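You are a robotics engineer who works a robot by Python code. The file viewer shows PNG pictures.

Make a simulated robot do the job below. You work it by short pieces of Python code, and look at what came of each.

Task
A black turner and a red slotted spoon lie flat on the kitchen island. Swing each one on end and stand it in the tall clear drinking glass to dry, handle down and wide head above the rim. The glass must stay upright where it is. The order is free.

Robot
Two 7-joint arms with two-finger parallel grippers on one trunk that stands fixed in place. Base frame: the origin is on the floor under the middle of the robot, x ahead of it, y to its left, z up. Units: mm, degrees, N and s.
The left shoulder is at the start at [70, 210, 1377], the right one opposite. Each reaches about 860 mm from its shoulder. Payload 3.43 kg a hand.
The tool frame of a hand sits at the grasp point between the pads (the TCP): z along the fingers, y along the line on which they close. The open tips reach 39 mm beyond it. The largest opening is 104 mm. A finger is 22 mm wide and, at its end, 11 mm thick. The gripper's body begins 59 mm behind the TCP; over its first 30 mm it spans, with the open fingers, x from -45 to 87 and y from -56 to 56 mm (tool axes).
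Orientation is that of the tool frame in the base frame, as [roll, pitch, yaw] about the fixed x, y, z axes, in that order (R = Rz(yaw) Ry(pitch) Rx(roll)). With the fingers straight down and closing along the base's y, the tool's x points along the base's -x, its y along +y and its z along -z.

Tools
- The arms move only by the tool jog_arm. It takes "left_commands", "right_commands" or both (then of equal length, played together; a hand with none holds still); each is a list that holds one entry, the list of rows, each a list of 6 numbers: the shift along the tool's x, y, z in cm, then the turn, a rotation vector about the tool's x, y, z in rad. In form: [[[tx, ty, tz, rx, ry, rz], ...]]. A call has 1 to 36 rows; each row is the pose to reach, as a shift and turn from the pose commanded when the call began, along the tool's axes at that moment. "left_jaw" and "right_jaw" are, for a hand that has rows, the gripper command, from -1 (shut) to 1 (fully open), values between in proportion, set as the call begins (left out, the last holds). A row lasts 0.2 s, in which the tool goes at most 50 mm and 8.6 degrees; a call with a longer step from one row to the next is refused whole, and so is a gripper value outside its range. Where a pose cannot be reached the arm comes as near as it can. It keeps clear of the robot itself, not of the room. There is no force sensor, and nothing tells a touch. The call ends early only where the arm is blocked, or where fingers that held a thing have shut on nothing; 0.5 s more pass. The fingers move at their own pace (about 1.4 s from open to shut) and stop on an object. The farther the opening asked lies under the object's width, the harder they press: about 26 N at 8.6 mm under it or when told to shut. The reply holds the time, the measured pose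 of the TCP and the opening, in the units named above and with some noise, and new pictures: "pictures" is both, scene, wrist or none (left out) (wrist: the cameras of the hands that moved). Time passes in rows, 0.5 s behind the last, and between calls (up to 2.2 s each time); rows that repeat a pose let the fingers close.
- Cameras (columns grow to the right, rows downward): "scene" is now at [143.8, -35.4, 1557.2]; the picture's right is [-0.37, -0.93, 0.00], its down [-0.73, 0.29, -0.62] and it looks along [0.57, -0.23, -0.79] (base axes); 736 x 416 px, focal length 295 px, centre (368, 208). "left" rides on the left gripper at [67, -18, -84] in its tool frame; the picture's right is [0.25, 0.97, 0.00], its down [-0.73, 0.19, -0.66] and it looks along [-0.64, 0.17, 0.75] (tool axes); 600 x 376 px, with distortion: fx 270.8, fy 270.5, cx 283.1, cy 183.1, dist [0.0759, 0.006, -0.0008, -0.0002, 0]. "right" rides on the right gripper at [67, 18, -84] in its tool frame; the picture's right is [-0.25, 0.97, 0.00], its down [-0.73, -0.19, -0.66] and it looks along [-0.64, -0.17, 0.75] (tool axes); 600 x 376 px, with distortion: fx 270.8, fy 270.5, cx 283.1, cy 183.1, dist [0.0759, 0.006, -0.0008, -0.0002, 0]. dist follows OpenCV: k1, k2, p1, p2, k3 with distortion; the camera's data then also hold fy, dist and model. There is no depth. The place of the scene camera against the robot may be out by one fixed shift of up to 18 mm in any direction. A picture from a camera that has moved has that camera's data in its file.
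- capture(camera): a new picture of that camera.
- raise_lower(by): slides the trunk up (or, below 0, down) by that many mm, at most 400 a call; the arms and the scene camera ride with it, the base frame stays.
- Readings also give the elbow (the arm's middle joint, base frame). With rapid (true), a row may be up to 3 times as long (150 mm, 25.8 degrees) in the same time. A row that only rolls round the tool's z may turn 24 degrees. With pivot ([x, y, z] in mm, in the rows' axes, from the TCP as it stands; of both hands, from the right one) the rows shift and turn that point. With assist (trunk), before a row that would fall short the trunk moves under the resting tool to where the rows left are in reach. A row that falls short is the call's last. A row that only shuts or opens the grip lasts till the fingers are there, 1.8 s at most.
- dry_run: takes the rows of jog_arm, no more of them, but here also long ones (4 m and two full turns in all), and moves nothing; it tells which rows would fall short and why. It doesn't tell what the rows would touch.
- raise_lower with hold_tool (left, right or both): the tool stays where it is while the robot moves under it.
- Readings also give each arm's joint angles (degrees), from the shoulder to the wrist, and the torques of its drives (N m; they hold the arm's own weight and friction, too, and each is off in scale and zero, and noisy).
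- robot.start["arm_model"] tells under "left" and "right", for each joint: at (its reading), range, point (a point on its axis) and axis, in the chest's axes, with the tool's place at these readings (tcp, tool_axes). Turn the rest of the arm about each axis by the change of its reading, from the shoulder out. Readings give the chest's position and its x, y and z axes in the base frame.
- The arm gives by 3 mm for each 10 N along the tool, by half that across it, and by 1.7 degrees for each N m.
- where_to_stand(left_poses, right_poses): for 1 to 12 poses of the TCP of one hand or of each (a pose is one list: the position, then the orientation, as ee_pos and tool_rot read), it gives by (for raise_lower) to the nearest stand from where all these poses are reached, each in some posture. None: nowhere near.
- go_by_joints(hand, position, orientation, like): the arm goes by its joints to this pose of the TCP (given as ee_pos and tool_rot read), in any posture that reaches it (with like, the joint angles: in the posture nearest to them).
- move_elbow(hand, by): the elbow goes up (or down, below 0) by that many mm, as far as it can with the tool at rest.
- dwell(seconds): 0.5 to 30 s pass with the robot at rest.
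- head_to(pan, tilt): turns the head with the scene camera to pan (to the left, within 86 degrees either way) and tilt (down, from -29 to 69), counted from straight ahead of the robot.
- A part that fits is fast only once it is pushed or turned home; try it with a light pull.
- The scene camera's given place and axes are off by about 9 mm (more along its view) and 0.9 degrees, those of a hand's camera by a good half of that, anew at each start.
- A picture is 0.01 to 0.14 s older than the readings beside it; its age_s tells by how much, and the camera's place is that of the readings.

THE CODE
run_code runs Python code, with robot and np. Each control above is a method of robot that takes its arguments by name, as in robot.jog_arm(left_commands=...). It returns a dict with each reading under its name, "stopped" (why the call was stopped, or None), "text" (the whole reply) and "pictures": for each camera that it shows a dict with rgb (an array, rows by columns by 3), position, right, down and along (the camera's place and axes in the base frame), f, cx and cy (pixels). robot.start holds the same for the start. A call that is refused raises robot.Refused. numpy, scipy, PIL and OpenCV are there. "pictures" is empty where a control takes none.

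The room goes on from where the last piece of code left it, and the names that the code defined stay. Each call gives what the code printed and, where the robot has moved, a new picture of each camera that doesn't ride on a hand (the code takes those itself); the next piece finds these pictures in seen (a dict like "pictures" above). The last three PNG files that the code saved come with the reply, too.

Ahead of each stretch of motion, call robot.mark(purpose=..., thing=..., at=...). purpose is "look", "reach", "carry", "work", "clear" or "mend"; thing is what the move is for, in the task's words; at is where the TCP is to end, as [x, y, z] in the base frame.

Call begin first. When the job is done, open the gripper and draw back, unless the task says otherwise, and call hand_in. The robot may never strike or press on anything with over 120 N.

Request:
begin()

```text
The code runs in /workdir/runs/start0.
time: 0.0
left_ee_pos: [492.1, 149.1, 1356.9]
left_tool_rot: [180.0, 0.0, 180.0]
left_finger_gap: 103.8
left_joint angles: [136.2, 21.7, -113.6, 94.2, -83.7, 41.6, 155.8]
left_joint torques: [16.88, -0.5, 7.07, -3.56, 0.05, -0.01, -0.24]
left_elbow: [317.4, 313.5, 1611.9]
right_ee_pos: [463.3, -266.9, 1341.5]
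right_tool_rot: [180.0, 0.0, -180.0]
right_finger_gap: 104.2
right_joint angles: [-33.1, 144.8, 48.7, 105.5, -75.9, 41.2, 148.7]
right_joint torques: [14.04, 4.42, 4.94, -4.22, 0.06, 0.08, 0.01]
right_elbow: [251.1, -400.0, 1622.1]
trunk travel left (down, up): [-872.0, 68.0]
chest position: [5.0, -0.8, 1376.6]
chest axes: [[1.0, 0.0, -0.0038], [0.0, 1.0, 0.0005], [0.0038, -0.0005, 1.0]]
head pan, tilt: [-21.4, 51.7]
at 0 s; pictures: scene
```

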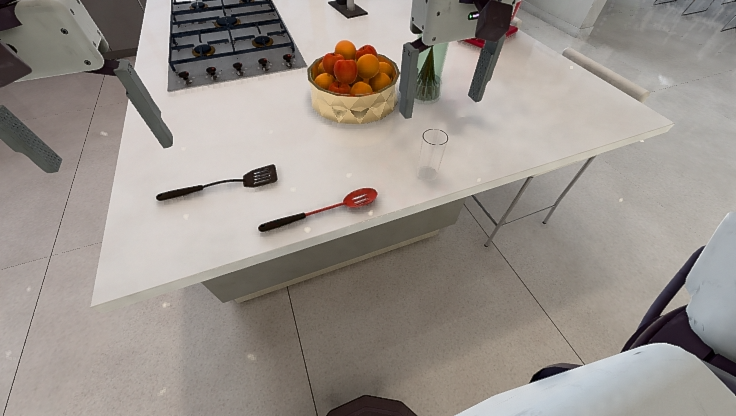

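```python
import numpy as np, cv2
from PIL import Image
print(robot.start.keys())
print(robot.start['arm_model'])
P={}
for c in ['scene','left','right']:
    r=robot.capture(camera=c)
    p=r['pictures'][c]; P[c]=p
    print(c,{k:v for k,v in p.items() if k!='rgb'})
    Image.fromarray(p['rgb']).resize((p['rgb'].shape[1]*2,p['rgb'].shape[0]*2),Image.LANCZOS).save(c+'0.png')
print(r['text'])
```

```text
dict_keys(['stopped', 'text', 'time', 'left_ee_pos', 'left_tool_rot', 'left_finger_gap', 'left_joint angles', 'left_joint torques', 'left_elbow', 'right_ee_pos', 'right_tool_rot', 'right_finger_gap', 'right_joint angles', 'right_joint torques', 'right_elbow', 'trunk travel left (down, up)', 'chest position', 'chest axes', 'head pan, tilt', 'pictures', 'arm_model'])
{'left': {'at': [136.22, 21.74, -113.55, 94.24, -83.69, 41.63, 155.78], 'range': [[-66.0, 170.0], [-23.0, 147.0], [-147.0, 147.0], [2.0, 144.0], [-84.0, 84.0], [-115.0, 115.0], [-172.0, 172.0]], 'point': [[64.8, 139.6, 0.4], [64.8, 210.3, 0.4], [133.0, 249.8, 72.1], [308.0, 316.1, 238.5], [434.4, 129.8, 241.2], [480.7, 150.5, 184.9], [481.1, 150.4, 129.9]], 'axis': [[0.0, -1.0, 0.0005], [-0.7246, 0.0004, 0.6892], [-0.6401, -0.3708, -0.6728], [0.5622, 0.3708, -0.7392], [-0.6771, -0.3068, -0.6689], [-0.4102, 0.912, -0.0031], [-0.0068, 0.0004, 1.0]], 'slides': [False, False, False, False, False, False, False], 'tcp': [482.1, 150.4, -14.6], 'tool_axes': [[-1.0, 0.0001, -0.0068], [0.0001, 1.0, -0.0004], [0.0068, -0.0004, -1.0]]}, 'right': {'at': [-33.06, 144.81, 48.7, 105.51, -75.92, 41.16, 148.75], 'range': [[-66.0, 170.0], [-23.0, 147.0], [-147.0, 147.0], [2.0, 144.0], [-84.0, 84.0], [-115.0, 115.0], [-172.0, 172.0]], 'point': [[64.8, -138.1, 0.6], [64.8, -208.8, 0.6], [112.0, -270.1, 73.8], [246.1, -394.7, 244.7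], [408.7, -240.2, 225.0], [451.7, -266.1, 168.3], [452.2, -266.1, 113.3]], 'axis': [[0.0, -1.0, 0.0005], [-0.8401, 0.0003, 0.5424], [0.4432, -0.5759, 0.6869], [-0.4248, 0.5398, 0.7267], [0.6382, -0.3907, 0.6633], [0.5194, 0.8545, 0.0037], [0.0078, -0.0005, -1.0]], 'slides': [False, False, False, False, False, False, False], 'tcp': [453.3, -266.2, -31.2], 'tool_axes': [[-1.0, 0.0007, -0.0078], [0.0007, 1.0, -0.0005], [0.0078, -0.0005, -1.0]]}}
scene {'position': array([ 143.8,  -35.4, 1557.2]), 'right': array([-3.651e-01, -9.310e-01,  9.000e-04]), 'down': array([-0.7331,  0.2869, -0.6166]), 'along': array([ 0.5738, -0.2258, -0.7873]), 'f': 295.1, 'cx': 368.0, 'cy': 208.0, 'age_s': 0.023}
left {'position': array([ 425.7,  132.8, 1442.2]), 'right': array([-0.2517,  0.9678,  0.0011]), 'down': array([0.731 , 0.1893, 0.6557]), 'along': array([ 0.6344,  0.1658, -0.755 ]), 'f': 270.8, 'cx': 283.1, 'cy': 183.1, 'fy': 270.5, 'dist': array([ 0.0759,  0.006 , -0.0008, -0.0002,  0.    ]), 'model': 'radial', 'age_s': 0.028}
right {'position': array([ 395.9, -249.8, 1426.2]), 'right': array([ 2.535e-01,  9.673e-01, -1.000e-04]), 'down': array([ 0.7286, -0.1909,  0.6577]), 'along': array([ 0.6362, -0.1668, -0.7533]), 'f': 270.8, 'cx': 283.1, 'cy': 183.1, 'fy': 270.5, 'dist': array([ 0.0759,  0.006 , -0.0008, -0.0002,  0.    ]), 'model': 'radial', 'age_s': 0.046}
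taken
at 0 s; pictures: scene0.png, left0.png, right0.png
```

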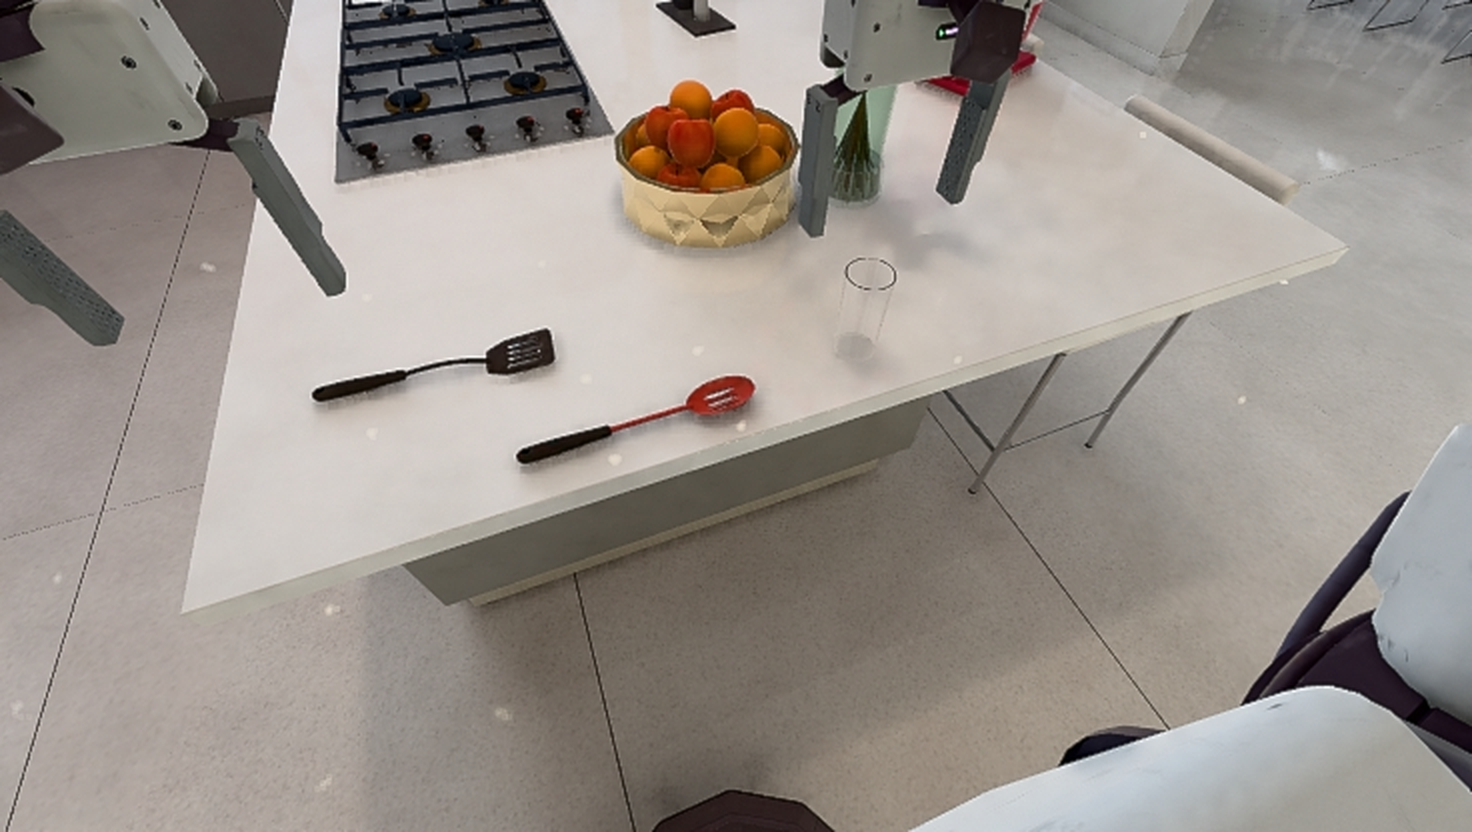

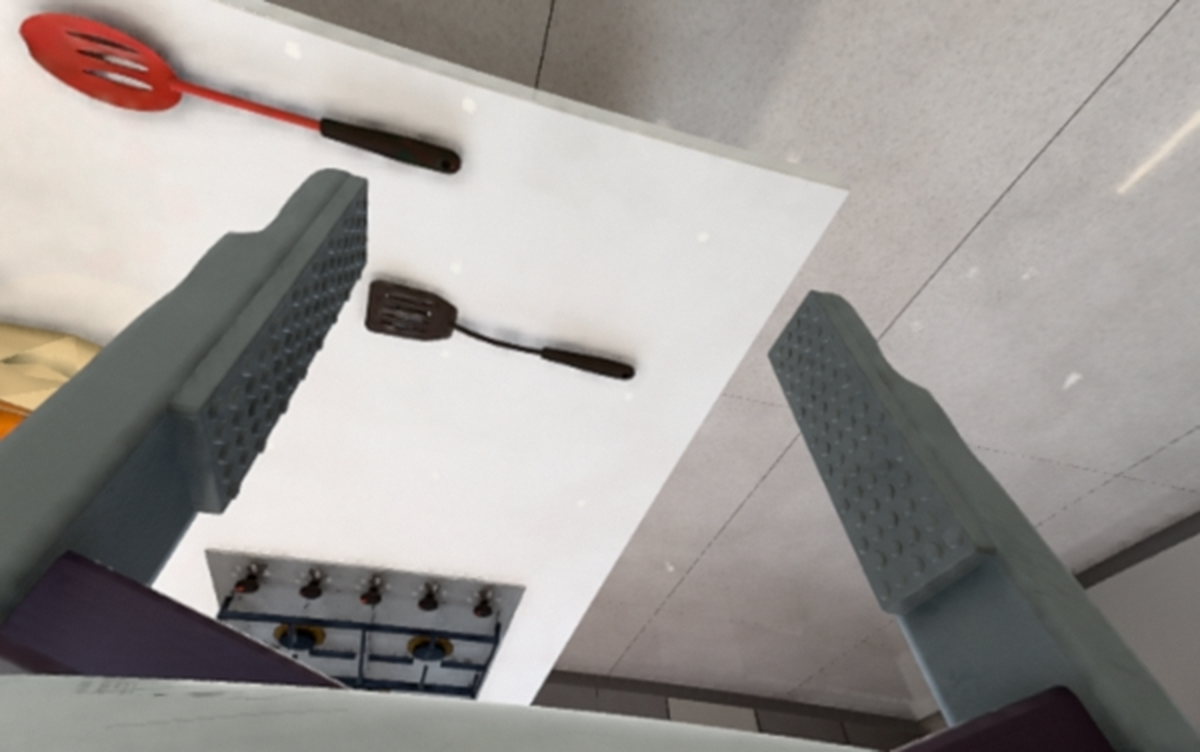

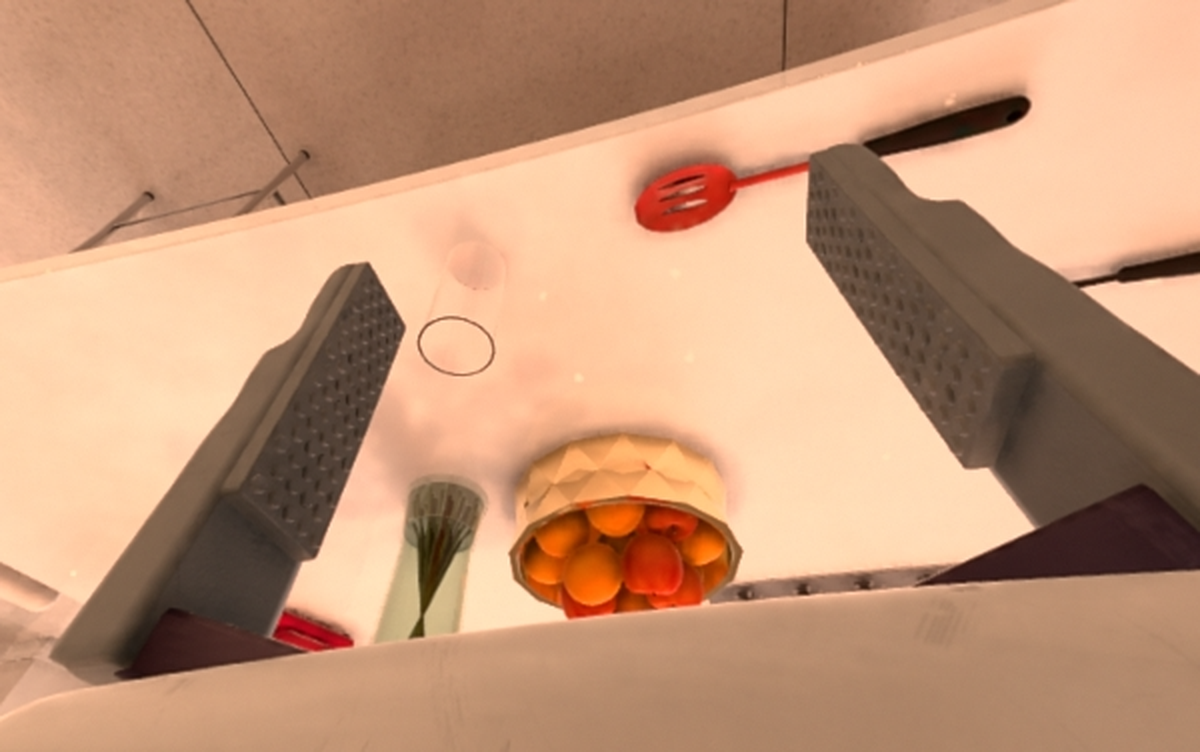

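```python
from scipy.spatial.transform import Rotation as Rot
from scipy.optimize import least_squares
def ray(p,u,v):
    fx=p['f']; fy=p.get('fy',fx)
    if 'dist' in p:
        K=np.array([[fx,0,p['cx']],[0,fy,p['cy']],[0,0,1]])
        x,y=cv2.undistortPoints(np.array([[[u,v]]],float),K,np.array(p['dist']))[0,0]
    else: x,y=(u-p['cx'])/fx,(v-p['cy'])/fy
    d=p['along']+x*p['right']+y*p['down']
    return np.array(p['position'],float),d/np.linalg.norm(d)
def proj(p,X):
    X=np.atleast_2d(X)-p['position']
    c=np.stack([X@p['right'],X@p['down'],X@p['along']],1)
    fx=p['f']; fy=p.get('fy',fx)
    K=np.array([[fx,0,p['cx']],[0,fy,p['cy']],[0,0,1]])
    o,_=cv2.projectPoints(c.astype(float),np.zeros(3),np.zeros(3),K,np.array(p.get('dist',np.zeros(5)),float))
    return o[:,0]
def tri(*obs):
    A=np.zeros((3,3));b=np.zeros(3);rs=[ray(*o) for o in obs]
    for o,d in rs:
        M=np.eye(3)-np.outer(d,d);A+=M;b+=M@o
    X=np.linalg.solve(A,b)
    return X.round(1),[round(float(np.linalg.norm(np.cross(X-o,d))),1) for o,d in rs]
def onz(p,u,v,z):
    o,d=ray(p,u,v);return o+d*(z-o[2])/d[2]
def crop(p,x0,y0,x1,y1,s,name,enh=False,pts=None):
    im=p['rgb'][y0:y1,x0:x1].copy()
    if enh:
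        im=im.astype(float);lo,hi=np.percentile(im,[1,99.5],axis=(0,1));im=np.clip((im-lo)/(hi-lo)*255,0,255).astype(np.uint8)
    im=cv2.resize(im,None,fx=s,fy=s,interpolation=cv2.INTER_CUBIC)
    step=10 if s>=5 else 20
    for x in range((x0//step+1)*step,x1,step):
        X=int((x-x0+.5)*s);cv2.line(im,(X,0),(X,8),(0,0,255),1);cv2.putText(im,str(x),(X-12,20),0,.35,(0,0,255),1)
    for y in range((y0//step+1)*step,y1,step):
        Y=int((y-y0+.5)*s);cv2.line(im,(0,Y),(8,Y),(0,0,255),1);cv2.putText(im,str(y),(10,Y+4),0,.35,(0,0,255),1)
    if pts is not None:
        for u,v in pts: cv2.circle(im,(int((u-x0+.5)*s),int((v-y0+.5)*s)),2,(0,200,0),-1)
    Image.fromarray(im).save(name)
crop(P['scene'],140,110,470,250,5,'a.png')
crop(P['left'],0,0,330,200,5,'b.png')
crop(P['right'],190,30,600,200,4,'c.png')
```

```text
at 0 s; pictures: a.png, b.png, c.png
```

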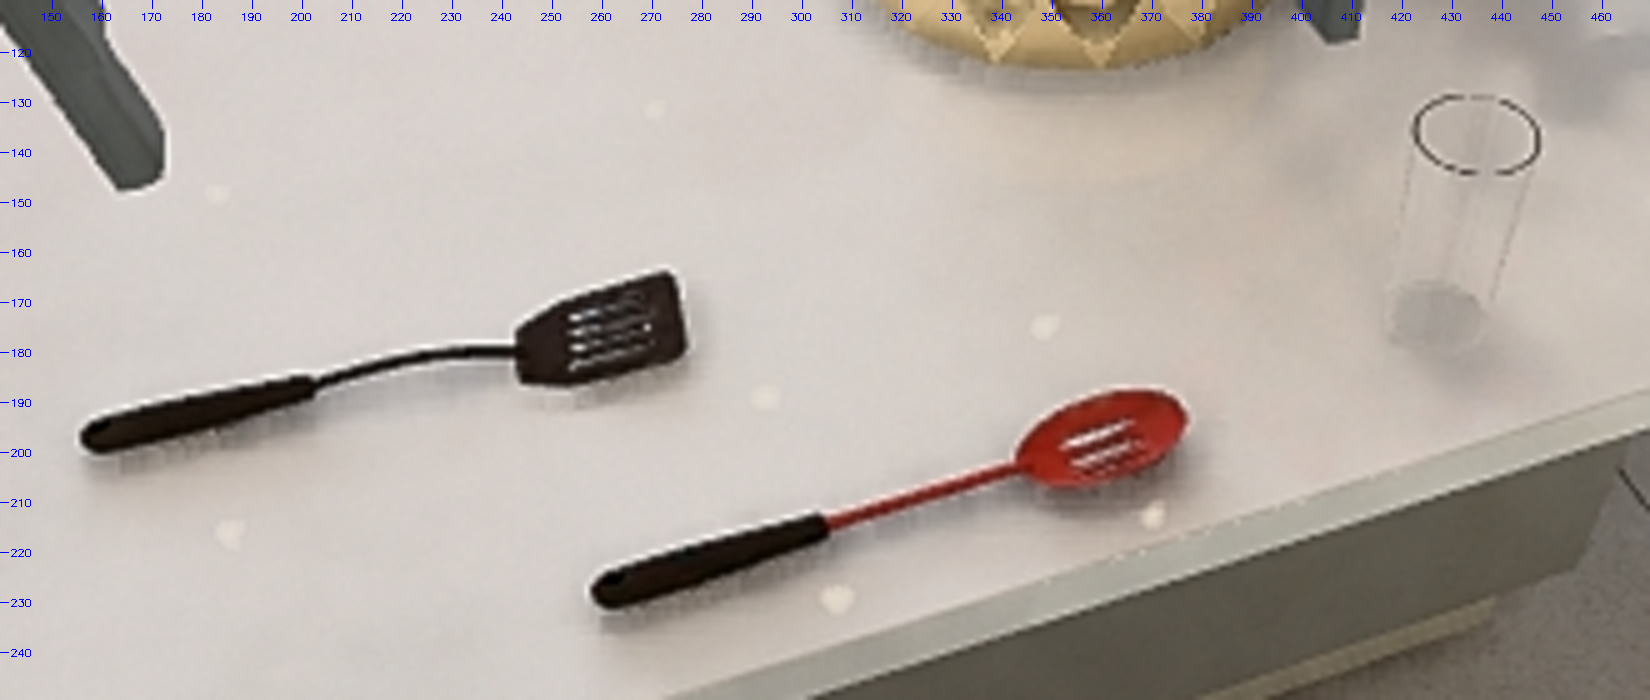

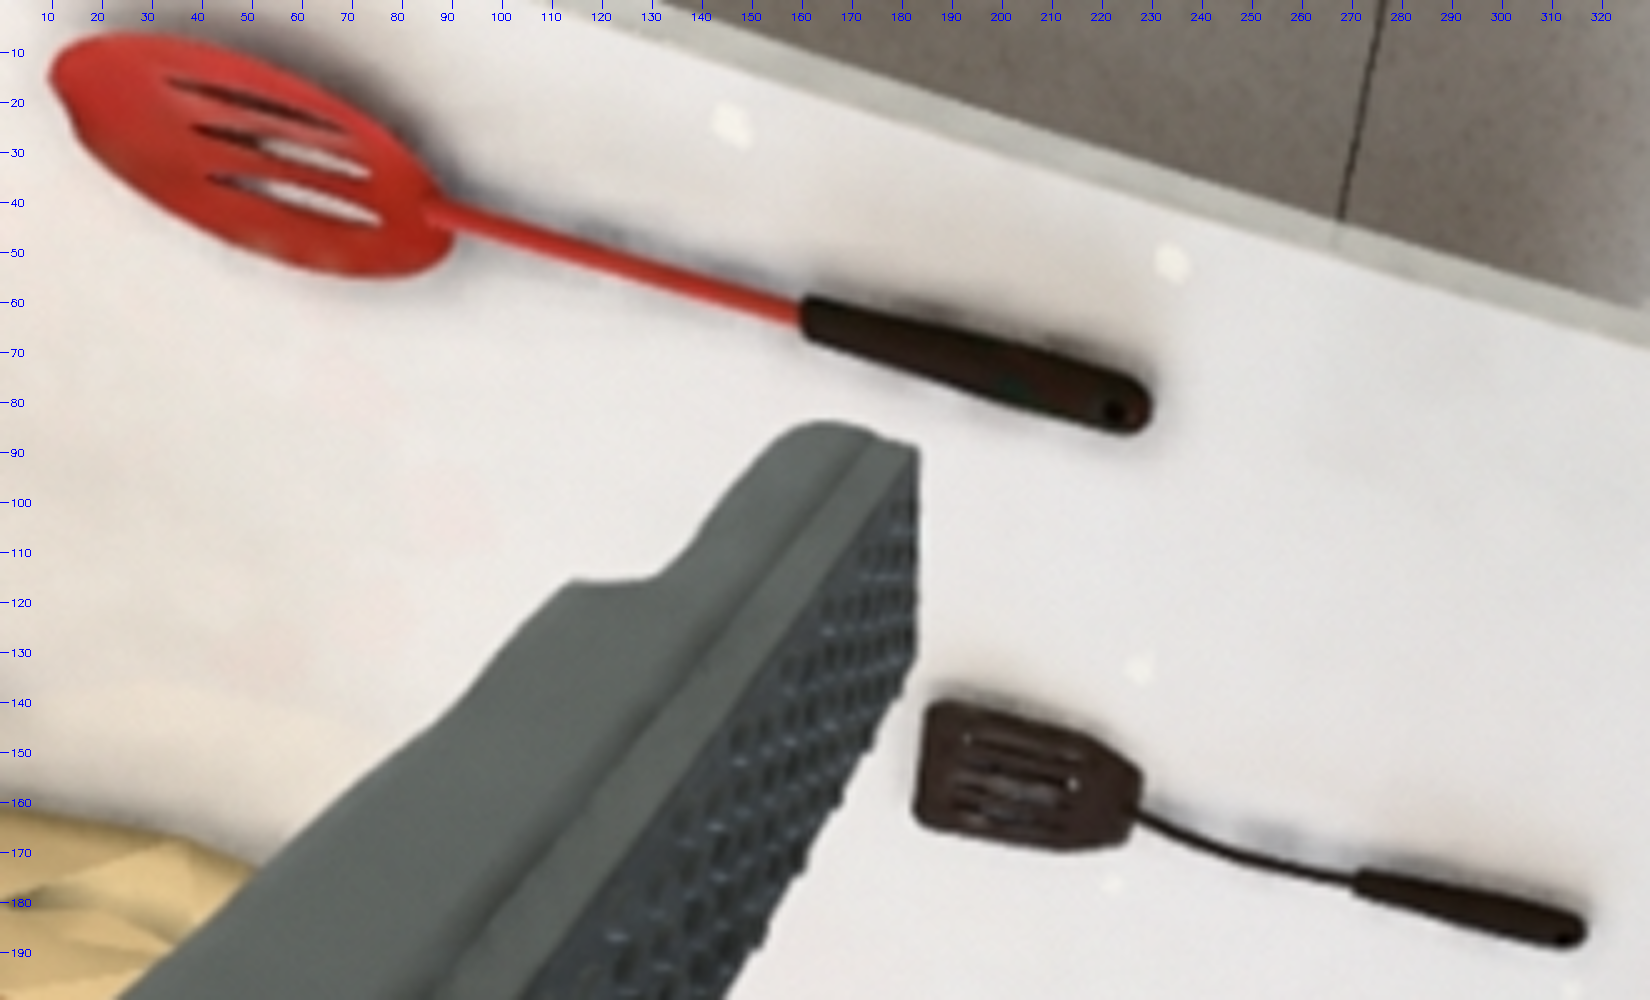

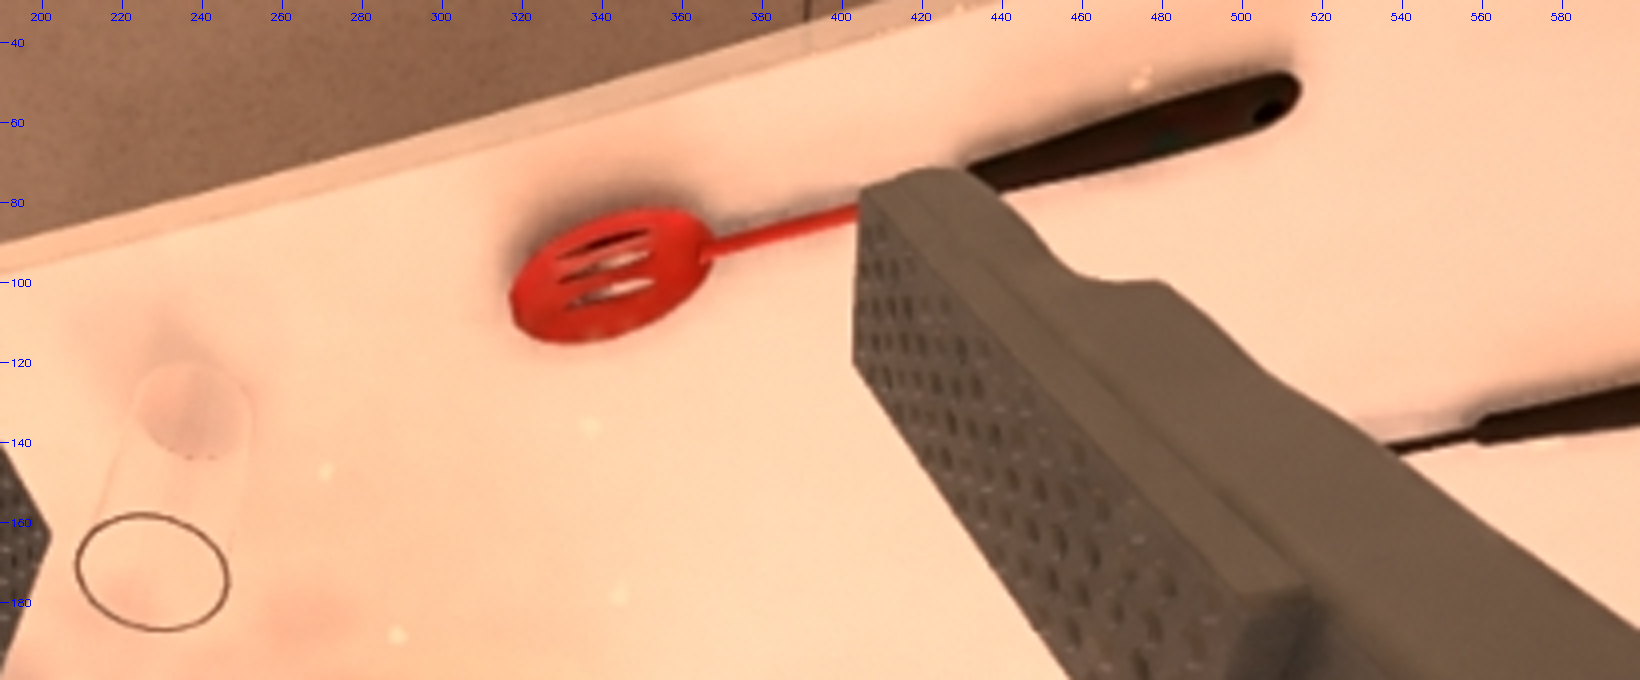

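```python
S,L,R=P['scene'],P['left'],P['right']
F={
'spot1':[(S,370.3,212.3),(L,146,24.6)],
'spot2':[(S,307,229),(L,234.3,52),(R,474.5,49.5)],
'spot3':[(S,292.6,188.8),(L,227.5,133.3)],
'spot4':[(S,185.6,216),(L,351.3,118.3)],
'spot5':[(S,348.5,174.7),(R,337.2,135.7)],
'corner':[(S,91,306),(L,424,95)],
'sp_hole':[(S,262,225.5),(L,222.3,81.7),(R,506.5,57)],
'sp_end':[(S,257.7,228),(L,230,81.5),(R,514.7,51.5)],
'sp_h2':[(S,305,214.5),(L,160,62.7)],
'sp_neck':[(S,343.5,202.8),(L,88,42),(R,367,92)],
'sp_tip':[(S,377,192.5),(L,10,16),(R,317,106)],
'tu_end':[(S,155.7,197.3),(L,317,186)],
'tu_h2':[(S,202.5,186.6),(L,270.5,176),(R,559,137)],
'tu_neck':[(S,243,179.8),(L,227,162)],
'tu_c1':[(S,274,163.8),(L,182.7,164)],
'tu_c2':[(S,277,180.5),(L,185.5,140)],
'g_rim':[(S,435,136.4),(R,227.7,172.4)],
'g_bot':[(S,427,172.5),(R,237.5,132)],
}
for k,o in F.items():
    print(k,*tri(*o), tri(*o[1:]) if len(o)==3 else '')
```

```text
spot1 [ 647.  -179.8  795.3] [73.4, 73.4] 
spot2 [608.8  21.7 905.9] [67.2, 64.7, 14.8] (array([637.8,  73.7, 826.2]), [19.8, 19.8])
spot3 [867.7  19.5 774.3] [64.3, 64.3] 
spot4 [ 550.5  197.8 1149.7] [48.0, 48.0] 
spot5 [ 722.  -210.4  935.7] [10.2, 10.2] 
corner [576.6 449.8 918.9] [6.2, 6.2] 
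sp_hole [642.6  66.5 930.7] [7.4, 5.7, 2.2] (array([643.7,  71.5, 924.5]), [0.1, 0.1])
sp_end [640.   79.1 927.2] [8.5, 6.6, 3.1] (array([641.4,  84.9, 918.8]), [0.5, 0.5])
sp_h2 [650.  -47.6 911.8] [6.4, 6.4] 
sp_neck [ 640.4 -153.2  926.6] [7.3, 5.1, 2.5] (array([ 641. , -150.3,  921.6]), [0.2, 0.2])
sp_tip [ 635.3 -248.8  935.1] [8.1, 6.7, 3.4] (array([ 635.7, -245.6,  931.2]), [3.1, 3.1])
tu_end [848.9 325.9 928.4] [6.4, 6.4] 
tu_h2 [842.6 203.9 928.6] [7.6, 5.9, 3.6] (array([847. , 211. , 920.8]), [1.6, 1.6])
tu_neck [853.   95.4 903.2] [6.9, 6.9] 
tu_c1 [881.5  -6.2 909.4] [6.1, 6.1] 
tu_c2 [811.   -1.4 906. ] [5.2, 5.2] 
g_rim [ 631.8 -403.1 1093.5] [1.7, 1.7] 
g_bot [ 635.1 -405.4  964.3] [1.9, 1.9]
at 0 s; pictures: none, as the robot has not moved
```

```python
def rpy(M): return Rot.from_matrix(M).as_euler('xyz',degrees=True)
def mat(r): return Rot.from_euler('xyz',r,degrees=True).as_matrix()
def frame(x,z):
    z=np.array(z,float);z/=np.linalg.norm(z);x=np.array(x,float);x-=z*(x@z);x/=np.linalg.norm(x)
    return np.stack([x,np.cross(z,x),z],1)
def pose(p,M): return [float(v) for v in list(p)+list(rpy(M))]
for sx in (-1,1):
  for t in (0,15,25,30,35,40,50):
    z=np.array([np.sin(np.radians(t)),0,-np.cos(np.radians(t))])
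    M=frame([0,sx,0],z); p=np.array([848,140,920])-z*30
    try:
        r=robot.where_to_stand(left_poses=[pose(p,M)]); print(sx,t,r['text'])
    except Exception as e: print(sx,t,e)
```

```text
-1 0 by: None
-1 15 by: None
-1 25 by: None
-1 30 by: None
-1 35 by: None
-1 40 by: None
-1 50 by: -300.0
1 0 by: None
1 15 by: None
1 25 by: None
1 30 by: None
1 35 by: None
1 40 by: None
1 50 by: -300.0
at 0 s; pictures: scene
```

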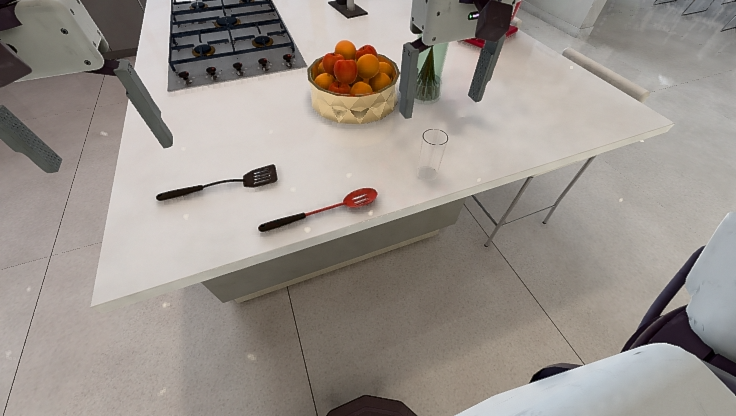

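```python
AM=robot.start['arm_model']
CH0=np.array(robot.start['chest position']);CA0=np.array(robot.start['chest axes']).T
def fk(h,q,ch=CH0,ca=CA0,pts=False):
    m=AM[h];Rm=np.eye(3);t=np.zeros(3);PP=[];AX=[]
    for i in range(7):
        a=np.array(m['axis'][i]);a/=np.linalg.norm(a);p=np.array(m['point'][i])
        PP.append(ch+ca@(Rm@p+t));AX.append(ca@Rm@a)
        Ri=cv2.Rodrigues(a*np.radians(q[i]-m['at'][i]))[0]
        t=Rm@(p-Ri@p)+t;Rm=Rm@Ri
    pos=ch+ca@(Rm@np.array(m['tcp'])+t);M=ca@Rm@np.array(m['tool_axes']).T
    return (pos,M,np.array(PP),np.array(AX)) if pts else (pos,M)
for h in ('left','right'):
    print(fk(h,robot.start[h+'_joint angles']),robot.start[h+'_ee_pos'])
def ik(h,p,M,q0,dz=0,mar=2):
    rg=np.array(AM[h]['range']);ch=CH0+[0,0,dz]
    def f(q):
        a,b=fk(h,q,ch);return np.r_[a-p,200*Rot.from_matrix(b@M.T).as_rotvec()]
    def J(q):
        a,b,PP,AX=fk(h,q,ch,pts=True)
        return np.vstack([np.cross(AX,a-PP).T,200*AX.T])*np.pi/180
    r=least_squares(f,np.clip(q0,rg[:,0]+mar+.01,rg[:,1]-mar-.01),jac=J,bounds=(rg[:,0]+mar,rg[:,1]-mar),max_nfev=60)
    return r.x,np.linalg.norm(r.fun)
rng=np.random.default_rng(0)
def ikm(h,p,M,dz=0,n=6):
    rg=np.array(AM[h]['range']);best=[]
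    for i in range(n):
        q0=np.array(AM[h]['at']) if i==0 else rng.uniform(rg[:,0],rg[:,1])
        best.append(ik(h,p,M,q0,dz))
    return min(best,key=lambda b:round(b[1],1))
import time;t0=time.time()
for sx in (-1,1):
  for t in (20,30,35,40,45,50):
    z=np.array([np.sin(np.radians(t)),0,-np.cos(np.radians(t))])
    M=frame([0,sx,0],z); p=np.array([848,140,920])-z*30
    q,e=ikm('left',p,M,-280);print(sx,t,q.round(),round(e,1))
print(time.time()-t0)
```

```text
(array([ 487.26995068,  149.73688348, 1360.00881622]), array([[-1.00002533e+00, -9.86690973e-04,  3.01087688e-03],
       [-9.78749304e-04,  9.99999113e-01,  1.11044413e-03],
       [-3.01192638e-03,  1.10678597e-03, -1.00002540e+00]])) [492.1, 149.1, 1356.9]
(array([ 458.11699454, -266.88263995, 1343.29349819]), array([[-1.00003356e+00, -1.83765592e-04,  2.93596799e-03],
       [-1.75619836e-04,  1.00000016e+00,  8.06238322e-04],
       [-2.93576275e-03,  8.00229448e-04, -1.00003325e+00]])) [463.3, -266.9, 1341.5]
-1 20 [ 88.  -5.  -2.  11.  -0. -72.  96.] 34.6
-1 30 [ 87.  -6.  -4.  11.  -0. -66.  97.] 8.0
-1 35 [ 88.  -2. -18.   9. -25. -58. 124.] 0.0
-1 40 [ 97.  -8. 120.  10.  48.  22. -20.] 0.0
-1 45 [ 82.   8. -47.  35. -49. -46. 168.] 0.0
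-1 50 [ 78.  12. -49.  47. -45. -48. 170.] 0.0
1 20 [ 88.  -5.  -2.  11.  -0. -72. -84.] 34.6
1 30 [ 87.  -6.  -4.  11.  -0. -66. -83.] 7.9
1 35 [ 90.  -3. -18.   4. -23. -56. -58.] 0.0
1 40 [  98.   -5. -127.   14.  -48.   20.   37.] 0.0
1 45 [ 101.    6. -119.   38.  -44.    0.   41.] 0.0
1 50 [107. -21. 139.  53.  24.   3. 131.] 0.0
1.9888591766357422
at 0 s; pictures: none, as the robot has not moved
```

```python
crop(S,160,0,320,100,8,'a.png')
crop(L,95,265,275,355,8,'b.png')
crop(S,70,280,130,320,12,'c.png',enh=True)
```

```text
at 0 s; pictures: a.png, b.png, c.png
```

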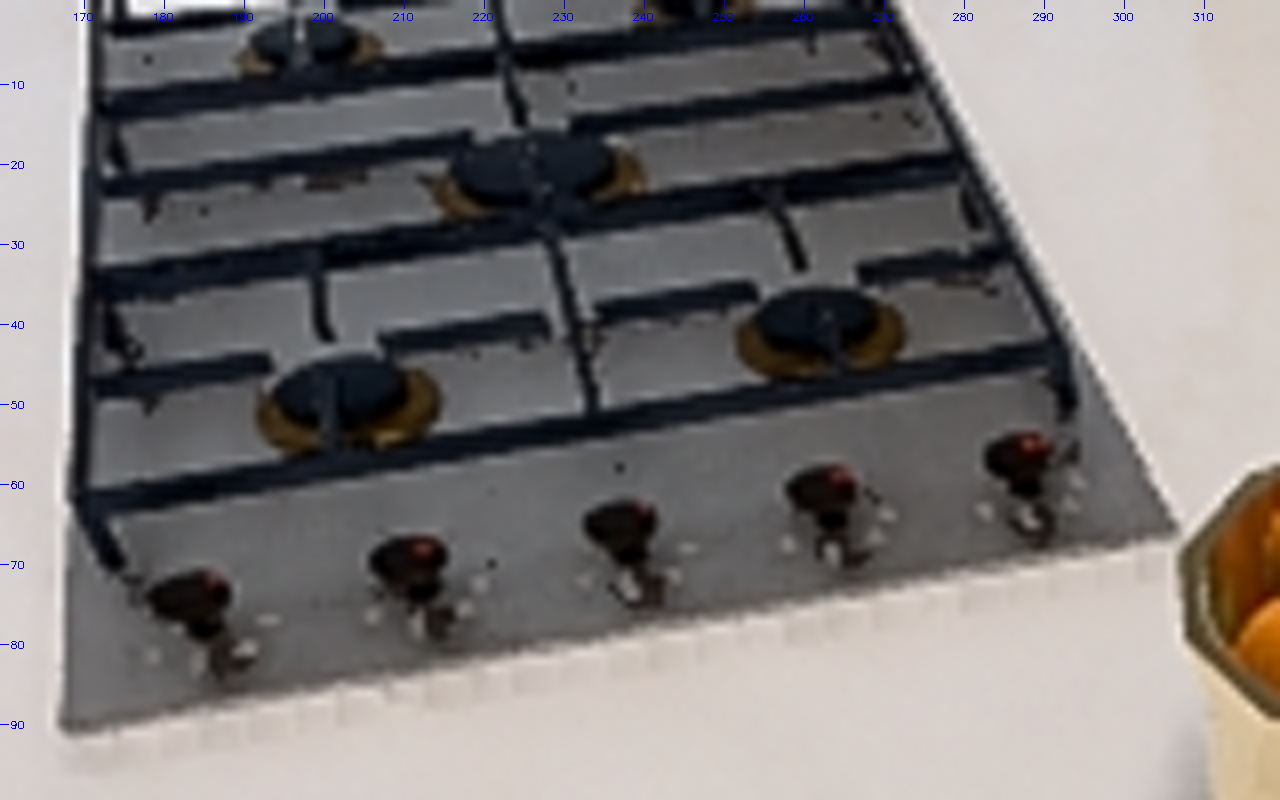

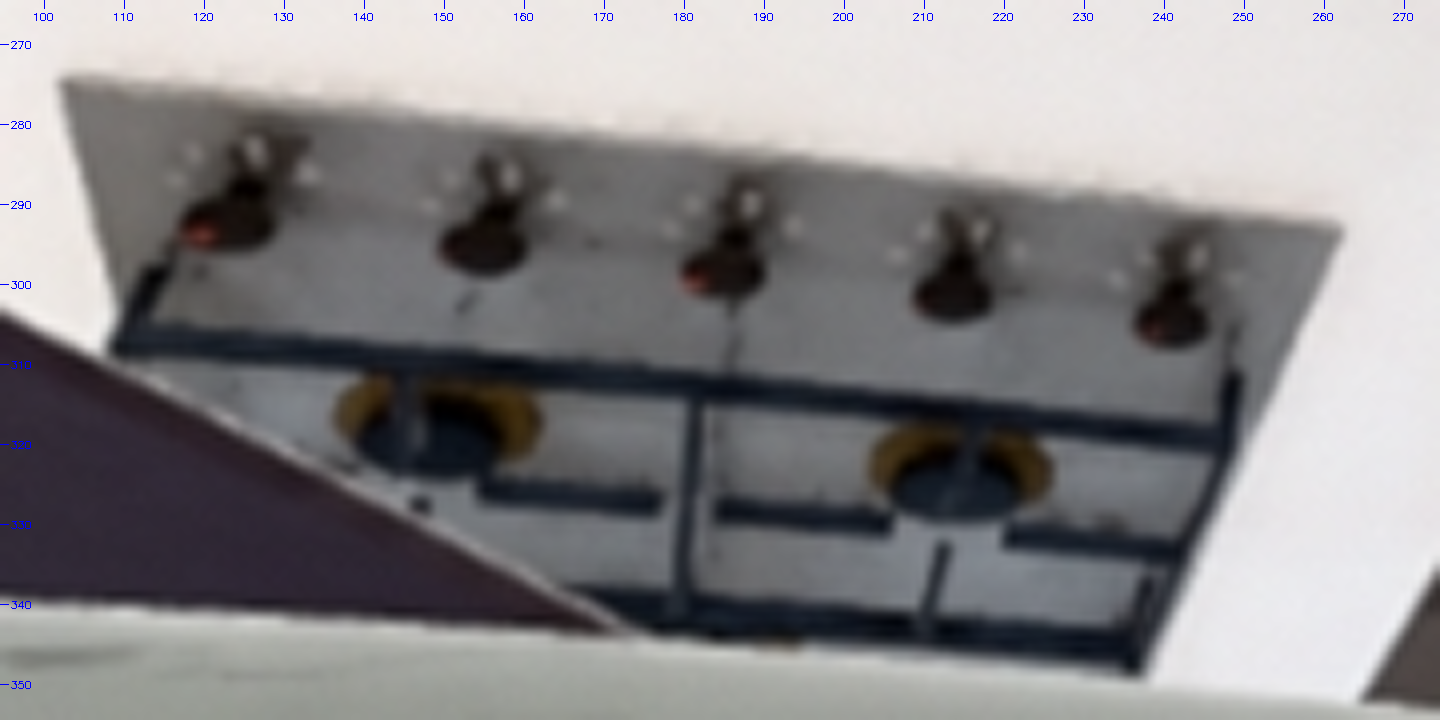

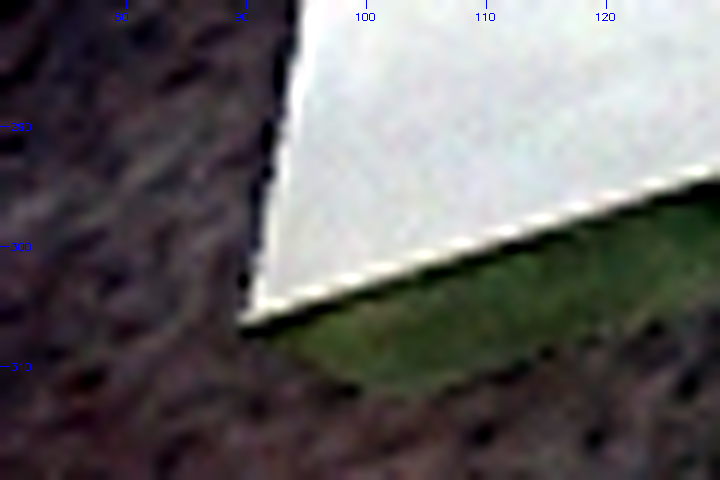

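```python
for dz in (-200,-240,-280,-320):
    print('dz',dz)
    for t in (36,40):
        z=np.array([np.sin(np.radians(t)),0,-np.cos(np.radians(t))]);M=frame([0,-1,0],z)
        q,e=ikm('left',np.array([848,140,925])-z*30,M,dz);print(' Lgrasp',t,q.round(),round(e,1))
    for zz in (1310,1125):
        z=np.array([.68,-.73,0]);M=frame([0,0,1],z)
        q,e=ikm('left',np.array([635,-405,zz])-z*30,M,dz);print(' Lglass',zz,q.round(),round(e,1))
    M=frame([0,-1,0],[0,0,-1]);q,e=ikm('right',np.array([643,-120,950]),M,dz);print(' Rgrasp',q.round(),round(e,1))
    for zz in (1310,1125):
        z=np.array([.8,-.6,0]);M=frame([0,0,1],z)
        q,e=ikm('right',np.array([635,-405,zz])-z*30,M,dz);print(' Rglass',zz,q.round(),round(e,1))
```

```text
dz -200
 Lgrasp 36 [ 72.  -4.  -9.  26.  -5. -63. 104.] 0.0
 Lgrasp 40 [ 66.  -3. -10.  37.  -4. -64. 104.] 0.0
 Lglass 1310 [108. -21. -87.  54. -14. -25. -73.] 11.5
 Lglass 1125 [ 83. -21. -92.  57.   6. -30. -97.] 4.6
 Rgrasp [106. -19. 133.  49.  71.  35. 150.] 0.4
 Rglass 1310 [  70.   45.  -31.  114.  -19.  -98. -117.] 0.0
 Rglass 1125 [-54. 145.  36. 114. -82. -69.  30.] 31.2
dz -240
 Lgrasp 36 [ 86.  -1. -25.   9. -30. -52. 133.] 0.0
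 Lgrasp 40 [  94.   -4. -123.   14.  -47.   15. -145.] 0.0
 Lglass 1310 [117. -21. 145.   4.  57. -19.  44.] 174.8
 Lglass 1125 [ 86. -21. -86.  58.   2. -31. -98.] 3.9
 Rgrasp [107. -17. 128.  39.  82.  35. 161.] 0.5
 Rglass 1310 [  98.   51.  -79.  109.   54. -101. -160.] 0.0
 Rglass 1125 [  57.   43.  -26.  116.  -79. -100.  -56.] 0.0
dz -280
 Lgrasp 36 [ 91.  -2. -23.   4. -29. -53. 130.] 0.0
 Lgrasp 40 [ 91.   1. -48.  11. -48. -39. 159.] 0.0
 Lglass 1310 [118. -21. -87.  48. -18. -17. -66.] 24.5
 Lglass 1125 [ 94. -21. -89.  58.  -4. -31. -86.] 3.7
 Rgrasp [ 92. -20. 145.   4. -82. 113.  25.] 47.7
 Rglass 1310 [ 85. -12.  12. 100.  82. -44.  83.] 0.0
 Rglass 1125 [ 55. -21.  22. 118.  51. -43. 102.] 0.0
dz -320
 Lgrasp 36 [ 94.  -3. -17.   4. -25. -59. 124.] 0.0
 Lgrasp 40 [ 91.   2. -33.  16. -46. -52. 150.] 0.0
 Lglass 1310 [125. -21. 145.   4.  56. -16.  51.] 167.5
 Lglass 1125 [ 99. -21. -88.  57.  -8. -30. -81.] 5.5
 Rgrasp [  94.   -3.   22.    4.  -68. -113.  -18.] 25.2
 Rglass 1310 [ 92. -12.  13.  94.  82. -42.  83.] 0.0
 Rglass 1125 [ 58.  -2.  -1. 114.  81. -50. 102.] 0.0
at 0 s; pictures: none, as the robot has not moved
```

```python
for dz in (-100,-200):
  for zz in (1310,1125):
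    for psi in (-45,-55,-65,-75,-85):
        z=np.array([np.cos(np.radians(psi)),np.sin(np.radians(psi)),0]);M=frame([0,0,1],z)
        p=np.array([635,-405,zz])-z*30
        q,e=ik('left',p,M,[95,-15,-88,55,0,-25,-85],dz)
        print(dz,zz,psi,q.round(),round(e,1), robot.where_to_stand(left_poses=[pose(p,M)])['text'] if dz==-100 else '')
```

```text
code8:8: UserWarning: Gimbal lock detected. Setting third angle to zero since it is not possible to uniquely determine all angles.
  print(dz,zz,psi,q.round(),round(e,1), robot.where_to_stand(left_poses=[pose(p,M)])['text'] if dz==-100 else '')
-100 1310 -45 [ 95. -21. -89.  59.  -4. -34. -85.] 7.1 by: None
-100 1310 -55 [ 95. -19. -91.  55.  -3. -19. -84.] 0.0 by: None
-100 1310 -65 [ 94. -19. -89.  49.  -2.  -2. -87.] 0.0 by: 0.0
-100 1310 -75 [ 94. -21. -91.  37.  -1.  17. -86.] 1.1 by: None
-100 1310 -85 [ 94. -21. -90.  32.  -0.  30. -86.] 18.8 by: None
-100 1125 -45 [  70.  -21.  -94.   54.   16.  -26. -109.] 16.9 by: None
-100 1125 -55 [  69.  -21.  -91.   48.   12.  -12. -109.] 5.3 by: None
-100 1125 -65 [  70.  -21.  -88.   41.    7.    5. -109.] 4.0 by: -200.0
-100 1125 -75 [  72.  -21.  -87.   35.    2.   19. -108.] 13.6 by: None
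-100 1125 -85 [  74.  -21.  -89.   30.    0.   30. -106.] 30.6 by: None
-200 1310 -45 [108. -21. -86.  55. -15. -28. -73.] 14.5 
-200 1310 -55 [108. -21. -89.  49. -11. -13. -73.] 2.5 
-200 1310 -65 [107. -21. -91.  41.  -6.   4. -73.] 1.0 
-200 1310 -75 [106. -21. -92.  35.  -2.  18. -74.] 10.6 
-200 1310 -85 [104. -21. -91.  30.  -0.  30. -76.] 27.7 
-200 1125 -45 [ 83. -21. -92.  58.   7. -33. -97.] 7.8 
-200 1125 -55 [ 86. -20. -98.  54.   7. -19. -89.] 0.0 
-200 1125 -65 [  90.  -20. -108.   47.   13.   -4.  -77.] 0.0 
-200 1125 -75 [ 84. -21. -89.  37.   1.  17. -96.] 2.0 
-200 1125 -85 [ 84. -21. -90.  32.   0.  30. -96.] 19.6
at 0 s; pictures: scene
```

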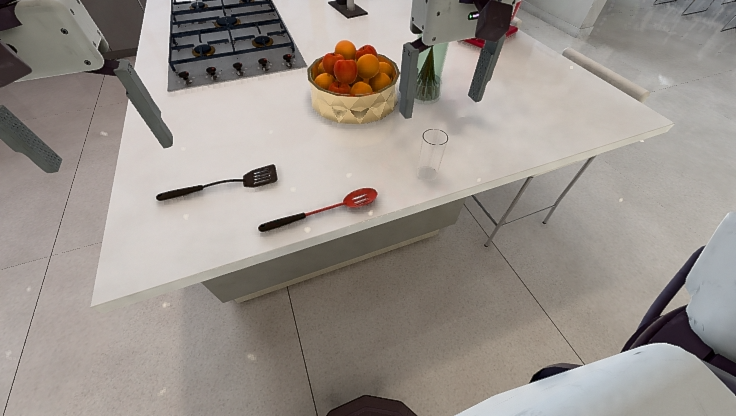

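```python
import warnings;warnings.filterwarnings('ignore')
CUR={h:(np.array(robot.start[h+'_ee_pos']),mat(robot.start[h+'_tool_rot'])) for h in ('left','right')}
def rows_of(h,poses,base=None):
    p0,M0=base or CUR[h]
    return [[float(v) for v in np.r_[M0.T@(np.array(p)-p0)/10,Rot.from_matrix(M0.T@M).as_rotvec()]] for p,M in poses]
def dry(h,poses,dz=0):
    r=robot.dry_run(**{h+'_commands':[rows_of(h,[(np.array(p)-[0,0,dz],M) for p,M in poses])]})
    return r
def hz(psi): return np.array([np.cos(np.radians(psi)),np.sin(np.radians(psi)),0])
for dz in (-120,-200,-260):
  for sx in (-1,1):
    Mg=frame([0,sx,0],[0,0,-1]);z=hz(-35);Mf=frame([0,0,-sx],z)
    r=dry('right',[([643,-120,1030],Mg),([643,-120,950],Mg),([643,-120,1030],Mg),(np.array([635,-405,1310])-30*z,Mf),(np.array([635,-405,1125])-30*z,Mf)],dz)
    print(dz,sx,r['text'])
```

```text
-120 -1 right hand would fall short: row 1, 2, 3, 4, 5 (row 1: joint 2, 5 at its end (1 is at the shoulder); short by 229.0 mm and 68.0 degrees; another posture of the arm reaches the last pose; with assist the robot looks for a place from which the rows are in reach)
-120 1 right hand would fall short: row 1, 2, 3, 4, 5 (row 1: joint 2, 5 at its end (1 is at the shoulder); short by 229.0 mm and 68.0 degrees; another posture of the arm reaches the last pose; with assist the robot looks for a place from which the rows are in reach)
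-200 -1 right hand would fall short: row 1, 2, 3, 4, 5 (row 1: joint 2, 5 at its end (1 is at the shoulder); short by 210.0 mm and 73.0 degrees; another posture of the arm reaches the last pose; with assist the robot looks for a place from which the rows are in reach)
-200 1 right hand would fall short: row 1, 2, 3, 4, 5 (row 1: joint 2, 5 at its end (1 is at the shoulder); short by 210.0 mm and 73.0 degrees; another posture of the arm reaches the last pose; with assist the robot looks for a place from which the rows are in reach)
-260 -1 right hand would fall short: row 1, 2, 3, 4, 5 (row 1: joint 2, 5 at its end (1 is at the shoulder); short by 202.0 mm and 76.0 degrees; another posture of the arm reaches the last pose; with assist the robot looks for a place from which the rows are in reach)
-260 1 right hand would fall short: row 1, 2, 3, 4, 5 (row 1: joint 2, 5 at its end (1 is at the shoulder); short by 202.0 mm and 76.0 degrees; another posture of the arm reaches the last pose; with assist the robot looks for a place from which the rows are in reach)
at 0 s; pictures: scene
```

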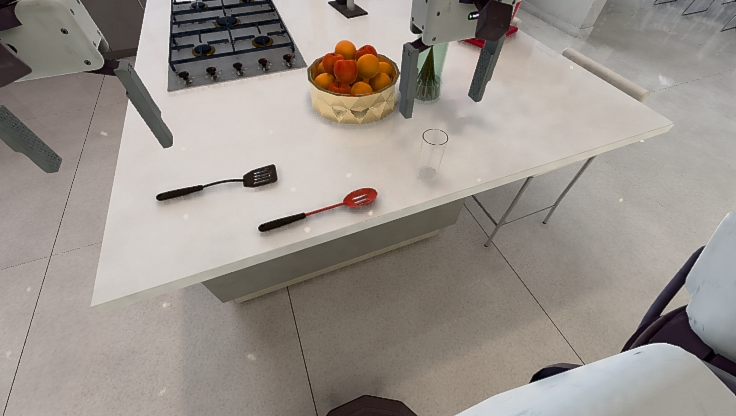

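```python
def tz(t): return np.array([np.sin(np.radians(t)),0,-np.cos(np.radians(t))])
for dz in (-180,-220,-260,-300):
  for sx in (-1,1):
    for t in (30,34,38,42,46):
        z=tz(t);M=frame([0,sx,0],z);g=np.array([848,135,925])-z*30
        r=dry('left',[(g-z*70,M),(g,M)],dz)
        print(dz,sx,t,r['text'][:170])
```

```text
-180 -1 30 left hand would fall short: row 1, 2 (row 1: joint 5, 7 at its end (1 is at the shoulder); short by 241.0 mm and 66.0 degrees; no clear posture reaches the last pose from
-180 -1 34 left hand would fall short: row 1, 2 (row 1: joint 5, 7 at its end (1 is at the shoulder); short by 248.0 mm and 68.0 degrees; another posture of the arm reaches the last
-180 -1 38 left hand would fall short: row 1, 2 (row 1: joint 5, 7 at its end (1 is at the shoulder); short by 253.0 mm and 71.0 degrees; another posture of the arm reaches the last
-180 -1 42 left hand would fall short: row 1, 2 (row 1: joint 5, 7 at its end (1 is at the shoulder); short by 253.0 mm and 73.0 degrees; another posture of the arm reaches the last
-180 -1 46 left hand would fall short: row 1, 2 (row 1: joint 5, 7 at its end (1 is at the shoulder); short by 259.0 mm and 76.0 degrees; another posture of the arm reaches the last
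-180 1 30 left hand would fall short: row 2 (row 2: joint 3 at its end (1 is at the shoulder); short by 53.0 mm and 0.0 degrees; no clear posture reaches the last pose from here; i
-180 1 34 left hand would fall short: row 2 (row 2: joint 3 at its end (1 is at the shoulder); short by 19.0 mm and 0.0 degrees; another posture of the arm reaches the last pose; w
-180 1 38 every row is in reach
-180 1 42 every row is in reach
-180 1 46 every row is in reach
-220 -1 30 left hand would fall short: row 1, 2 (row 1: joint 5, 7 at its end (1 is at the shoulder); short by 227.0 mm and 65.0 degrees; no clear posture reaches the last pose from
-220 -1 34 left hand would fall short: row 1, 2 (row 1: joint 5, 7 at its end (1 is at the shoulder); short by 231.0 mm and 67.0 degrees; another posture of the arm reaches the last
-220 -1 38 left hand would fall short: row 1, 2 (row 1: joint 5, 7 at its end (1 is at the shoulder); short by 234.0 mm and 70.0 degrees; another posture of the arm reaches the last
-220 -1 42 left hand would fall short: row 1, 2 (row 1: joint 5, 7 at its end (1 is at the shoulder); short by 238.0 mm and 73.0 degrees; another posture of the arm reaches the last
-220 -1 46 left hand would fall short: row 1, 2 (row 1: joint 5, 7 at its end (1 is at the shoulder); short by 236.0 mm and 74.0 degrees; another posture of the arm reaches the last
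-220 1 30 left hand would fall short: row 2 (row 2: joint 3 at its end (1 is at the shoulder); short by 57.0 mm and 0.0 degrees; no clear posture reaches the last pose from here; i
-220 1 34 left hand would fall short: row 2 (row 2: joint 3 at its end (1 is at the shoulder); short by 17.0 mm and 0.0 degrees; another posture of the arm reaches the last pose; w
-220 1 38 every row is in reach
-220 1 42 every row is in reach
-220 1 46 every row is in reach
-260 -1 30 left hand would fall short: row 1, 2 (row 1: joint 5, 7 at its end (1 is at the shoulder); short by 210.0 mm and 63.0 degrees; no clear posture reaches the last pose from
-260 -1 34 left hand would fall short: row 1, 2 (row 1: joint 5, 7 at its end (1 is at the shoulder); short by 216.0 mm and 66.0 degrees; another posture of the arm reaches the last
-260 -1 38 left hand would fall short: row 1, 2 (row 1: joint 5, 7 at its end (1 is at the shoulder); short by 221.0 mm and 69.0 degrees; another posture of the arm reaches the last
-260 -1 42 left hand would fall short: row 1, 2 (row 1: joint 5, 7 at its end (1 is at the shoulder); short by 222.0 mm and 72.0 degrees; another posture of the arm reaches the last
-260 -1 46 left hand would fall short: row 1, 2 (row 1: joint 5, 7 at its end (1 is at the shoulder); short by 224.0 mm and 74.0 degrees; another posture of the arm reaches the last
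-260 1 30 left hand would fall short: row 2 (row 2: joint 3 at its end (1 is at the shoulder); short by 70.0 mm and 0.0 degrees; no clear posture reaches the last pose from here; i
-260 1 34 left hand would fall short: row 2 (row 2: joint 3 at its end (1 is at the shoulder); short by 21.0 mm and 0.0 degrees; another posture of the arm reaches the last pose; w
-260 1 38 every row is in reach
-260 1 42 every row is in reach
-260 1 46 every row is in reach
-300 -1 30 left hand would fall short: row 1, 2 (row 1: joint 5, 7 at its end (1 is at the shoulder); short by 195.0 mm and 60.0 degrees; no clear posture reaches the last pose from
-300 -1 34 left hand would fall short: row 1, 2 (row 1: joint 5, 7 at its end (1 is at the shoulder); short by 206.0 mm and 64.0 degrees; another posture of the arm reaches the last
-300 -1 38 left hand would fall short: row 1, 2 (row 1: joint 5, 7 at its end (1 is at the shoulder); short by 209.0 mm and 68.0 degrees; another posture of the arm reaches the last
-300 -1 42 left hand would fall short: row 1, 2 (row 1: joint 5, 7 at its end (1 is at the shoulder); short by 212.0 mm and 71.0 degrees; another posture of the arm reaches the last
-300 -1 46 left hand would fall short: row 1, 2 (row 1: joint 5, 7 at its end (1 is at the shoulder); short by 213.0 mm and 73.0 degrees; another posture of the arm reaches the last
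-300 1 30 left hand would fall short: row 1, 2 (row 1: joint 3 at its end (1 is at the shoulder); short by 20.0 mm and 6.0 degrees; no clear posture reaches the last pose from here
-300 1 34 left hand would fall short: row 2 (row 2: joint 3 at its end (1 is at the shoulder); short by 34.0 mm and 0.0 degrees; another posture of the arm reaches the last pose; w
-300 1 38 every row is in reach
-300 1 42 every row is in reach
-300 1 46 every row is in reach
at 0 s; pictures: scene
```

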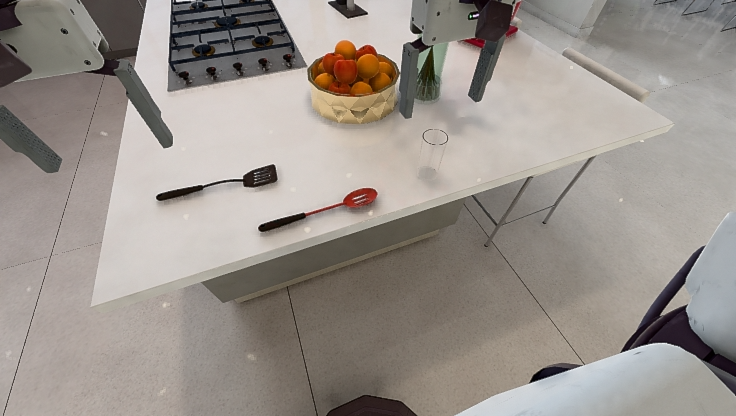

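```python
LAST={}
def upd(r):
    global LAST
    LAST=r
    for h in ('left','right'):
        if h+'_ee_pos' in r: CUR[h]=(np.array(r[h+'_ee_pos']),mat(r[h+'_tool_rot']))
    return r
robot.mark(purpose='reach',thing='black turner',at=[830,135,950])
r=upd(robot.raise_lower(by=-180));print(r['text'])
def cap(c): return robot.capture(camera=c)['pictures'][c]
def save2(p,n,s=2): Image.fromarray(p['rgb']).resize((p['rgb'].shape[1]*s,p['rgb'].shape[0]*s),Image.LANCZOS).save(n)
S1,L1,R1=cap('scene'),cap('left'),cap('right')
save2(S1,'a.png');save2(L1,'b.png');save2(R1,'c.png')
```

```text
time: 2.7
left_ee_pos: [492.0, 148.3, 1180.4]
left_tool_rot: [179.9, -0.1, 180.0]
left_finger_gap: 103.8
left_joint angles: [136.1, 21.6, -113.5, 94.0, -83.8, 41.6, 155.6]
left_joint torques: [16.68, 0.3, 7.23, -3.11, 0.14, -0.13, -0.2]
left_elbow: [315.8, 313.1, 1434.8]
right_ee_pos: [462.5, -266.0, 1163.1]
right_tool_rot: [180.0, 0.0, -180.0]
right_finger_gap: 104.2
right_joint angles: [-33.1, 144.9, 48.7, 105.4, -75.9, 41.2, 148.7]
right_joint torques: [13.77, 3.59, 5.02, -4.47, 0.14, -0.06, 0.04]
right_elbow: [251.8, -394.5, 1442.7]
trunk travel left (down, up): [-692.0, 248.0]
chest position: [3.8, 0.0, 1196.4]
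chest axes: [[1.0, 0.0, -0.0034], [0.0, 1.0, 0.0005], [0.0034, -0.0005, 1.0]]
head pan, tilt: [-21.4, 51.7]
at 3 s; pictures: scene, a.png, b.png, c.png
```

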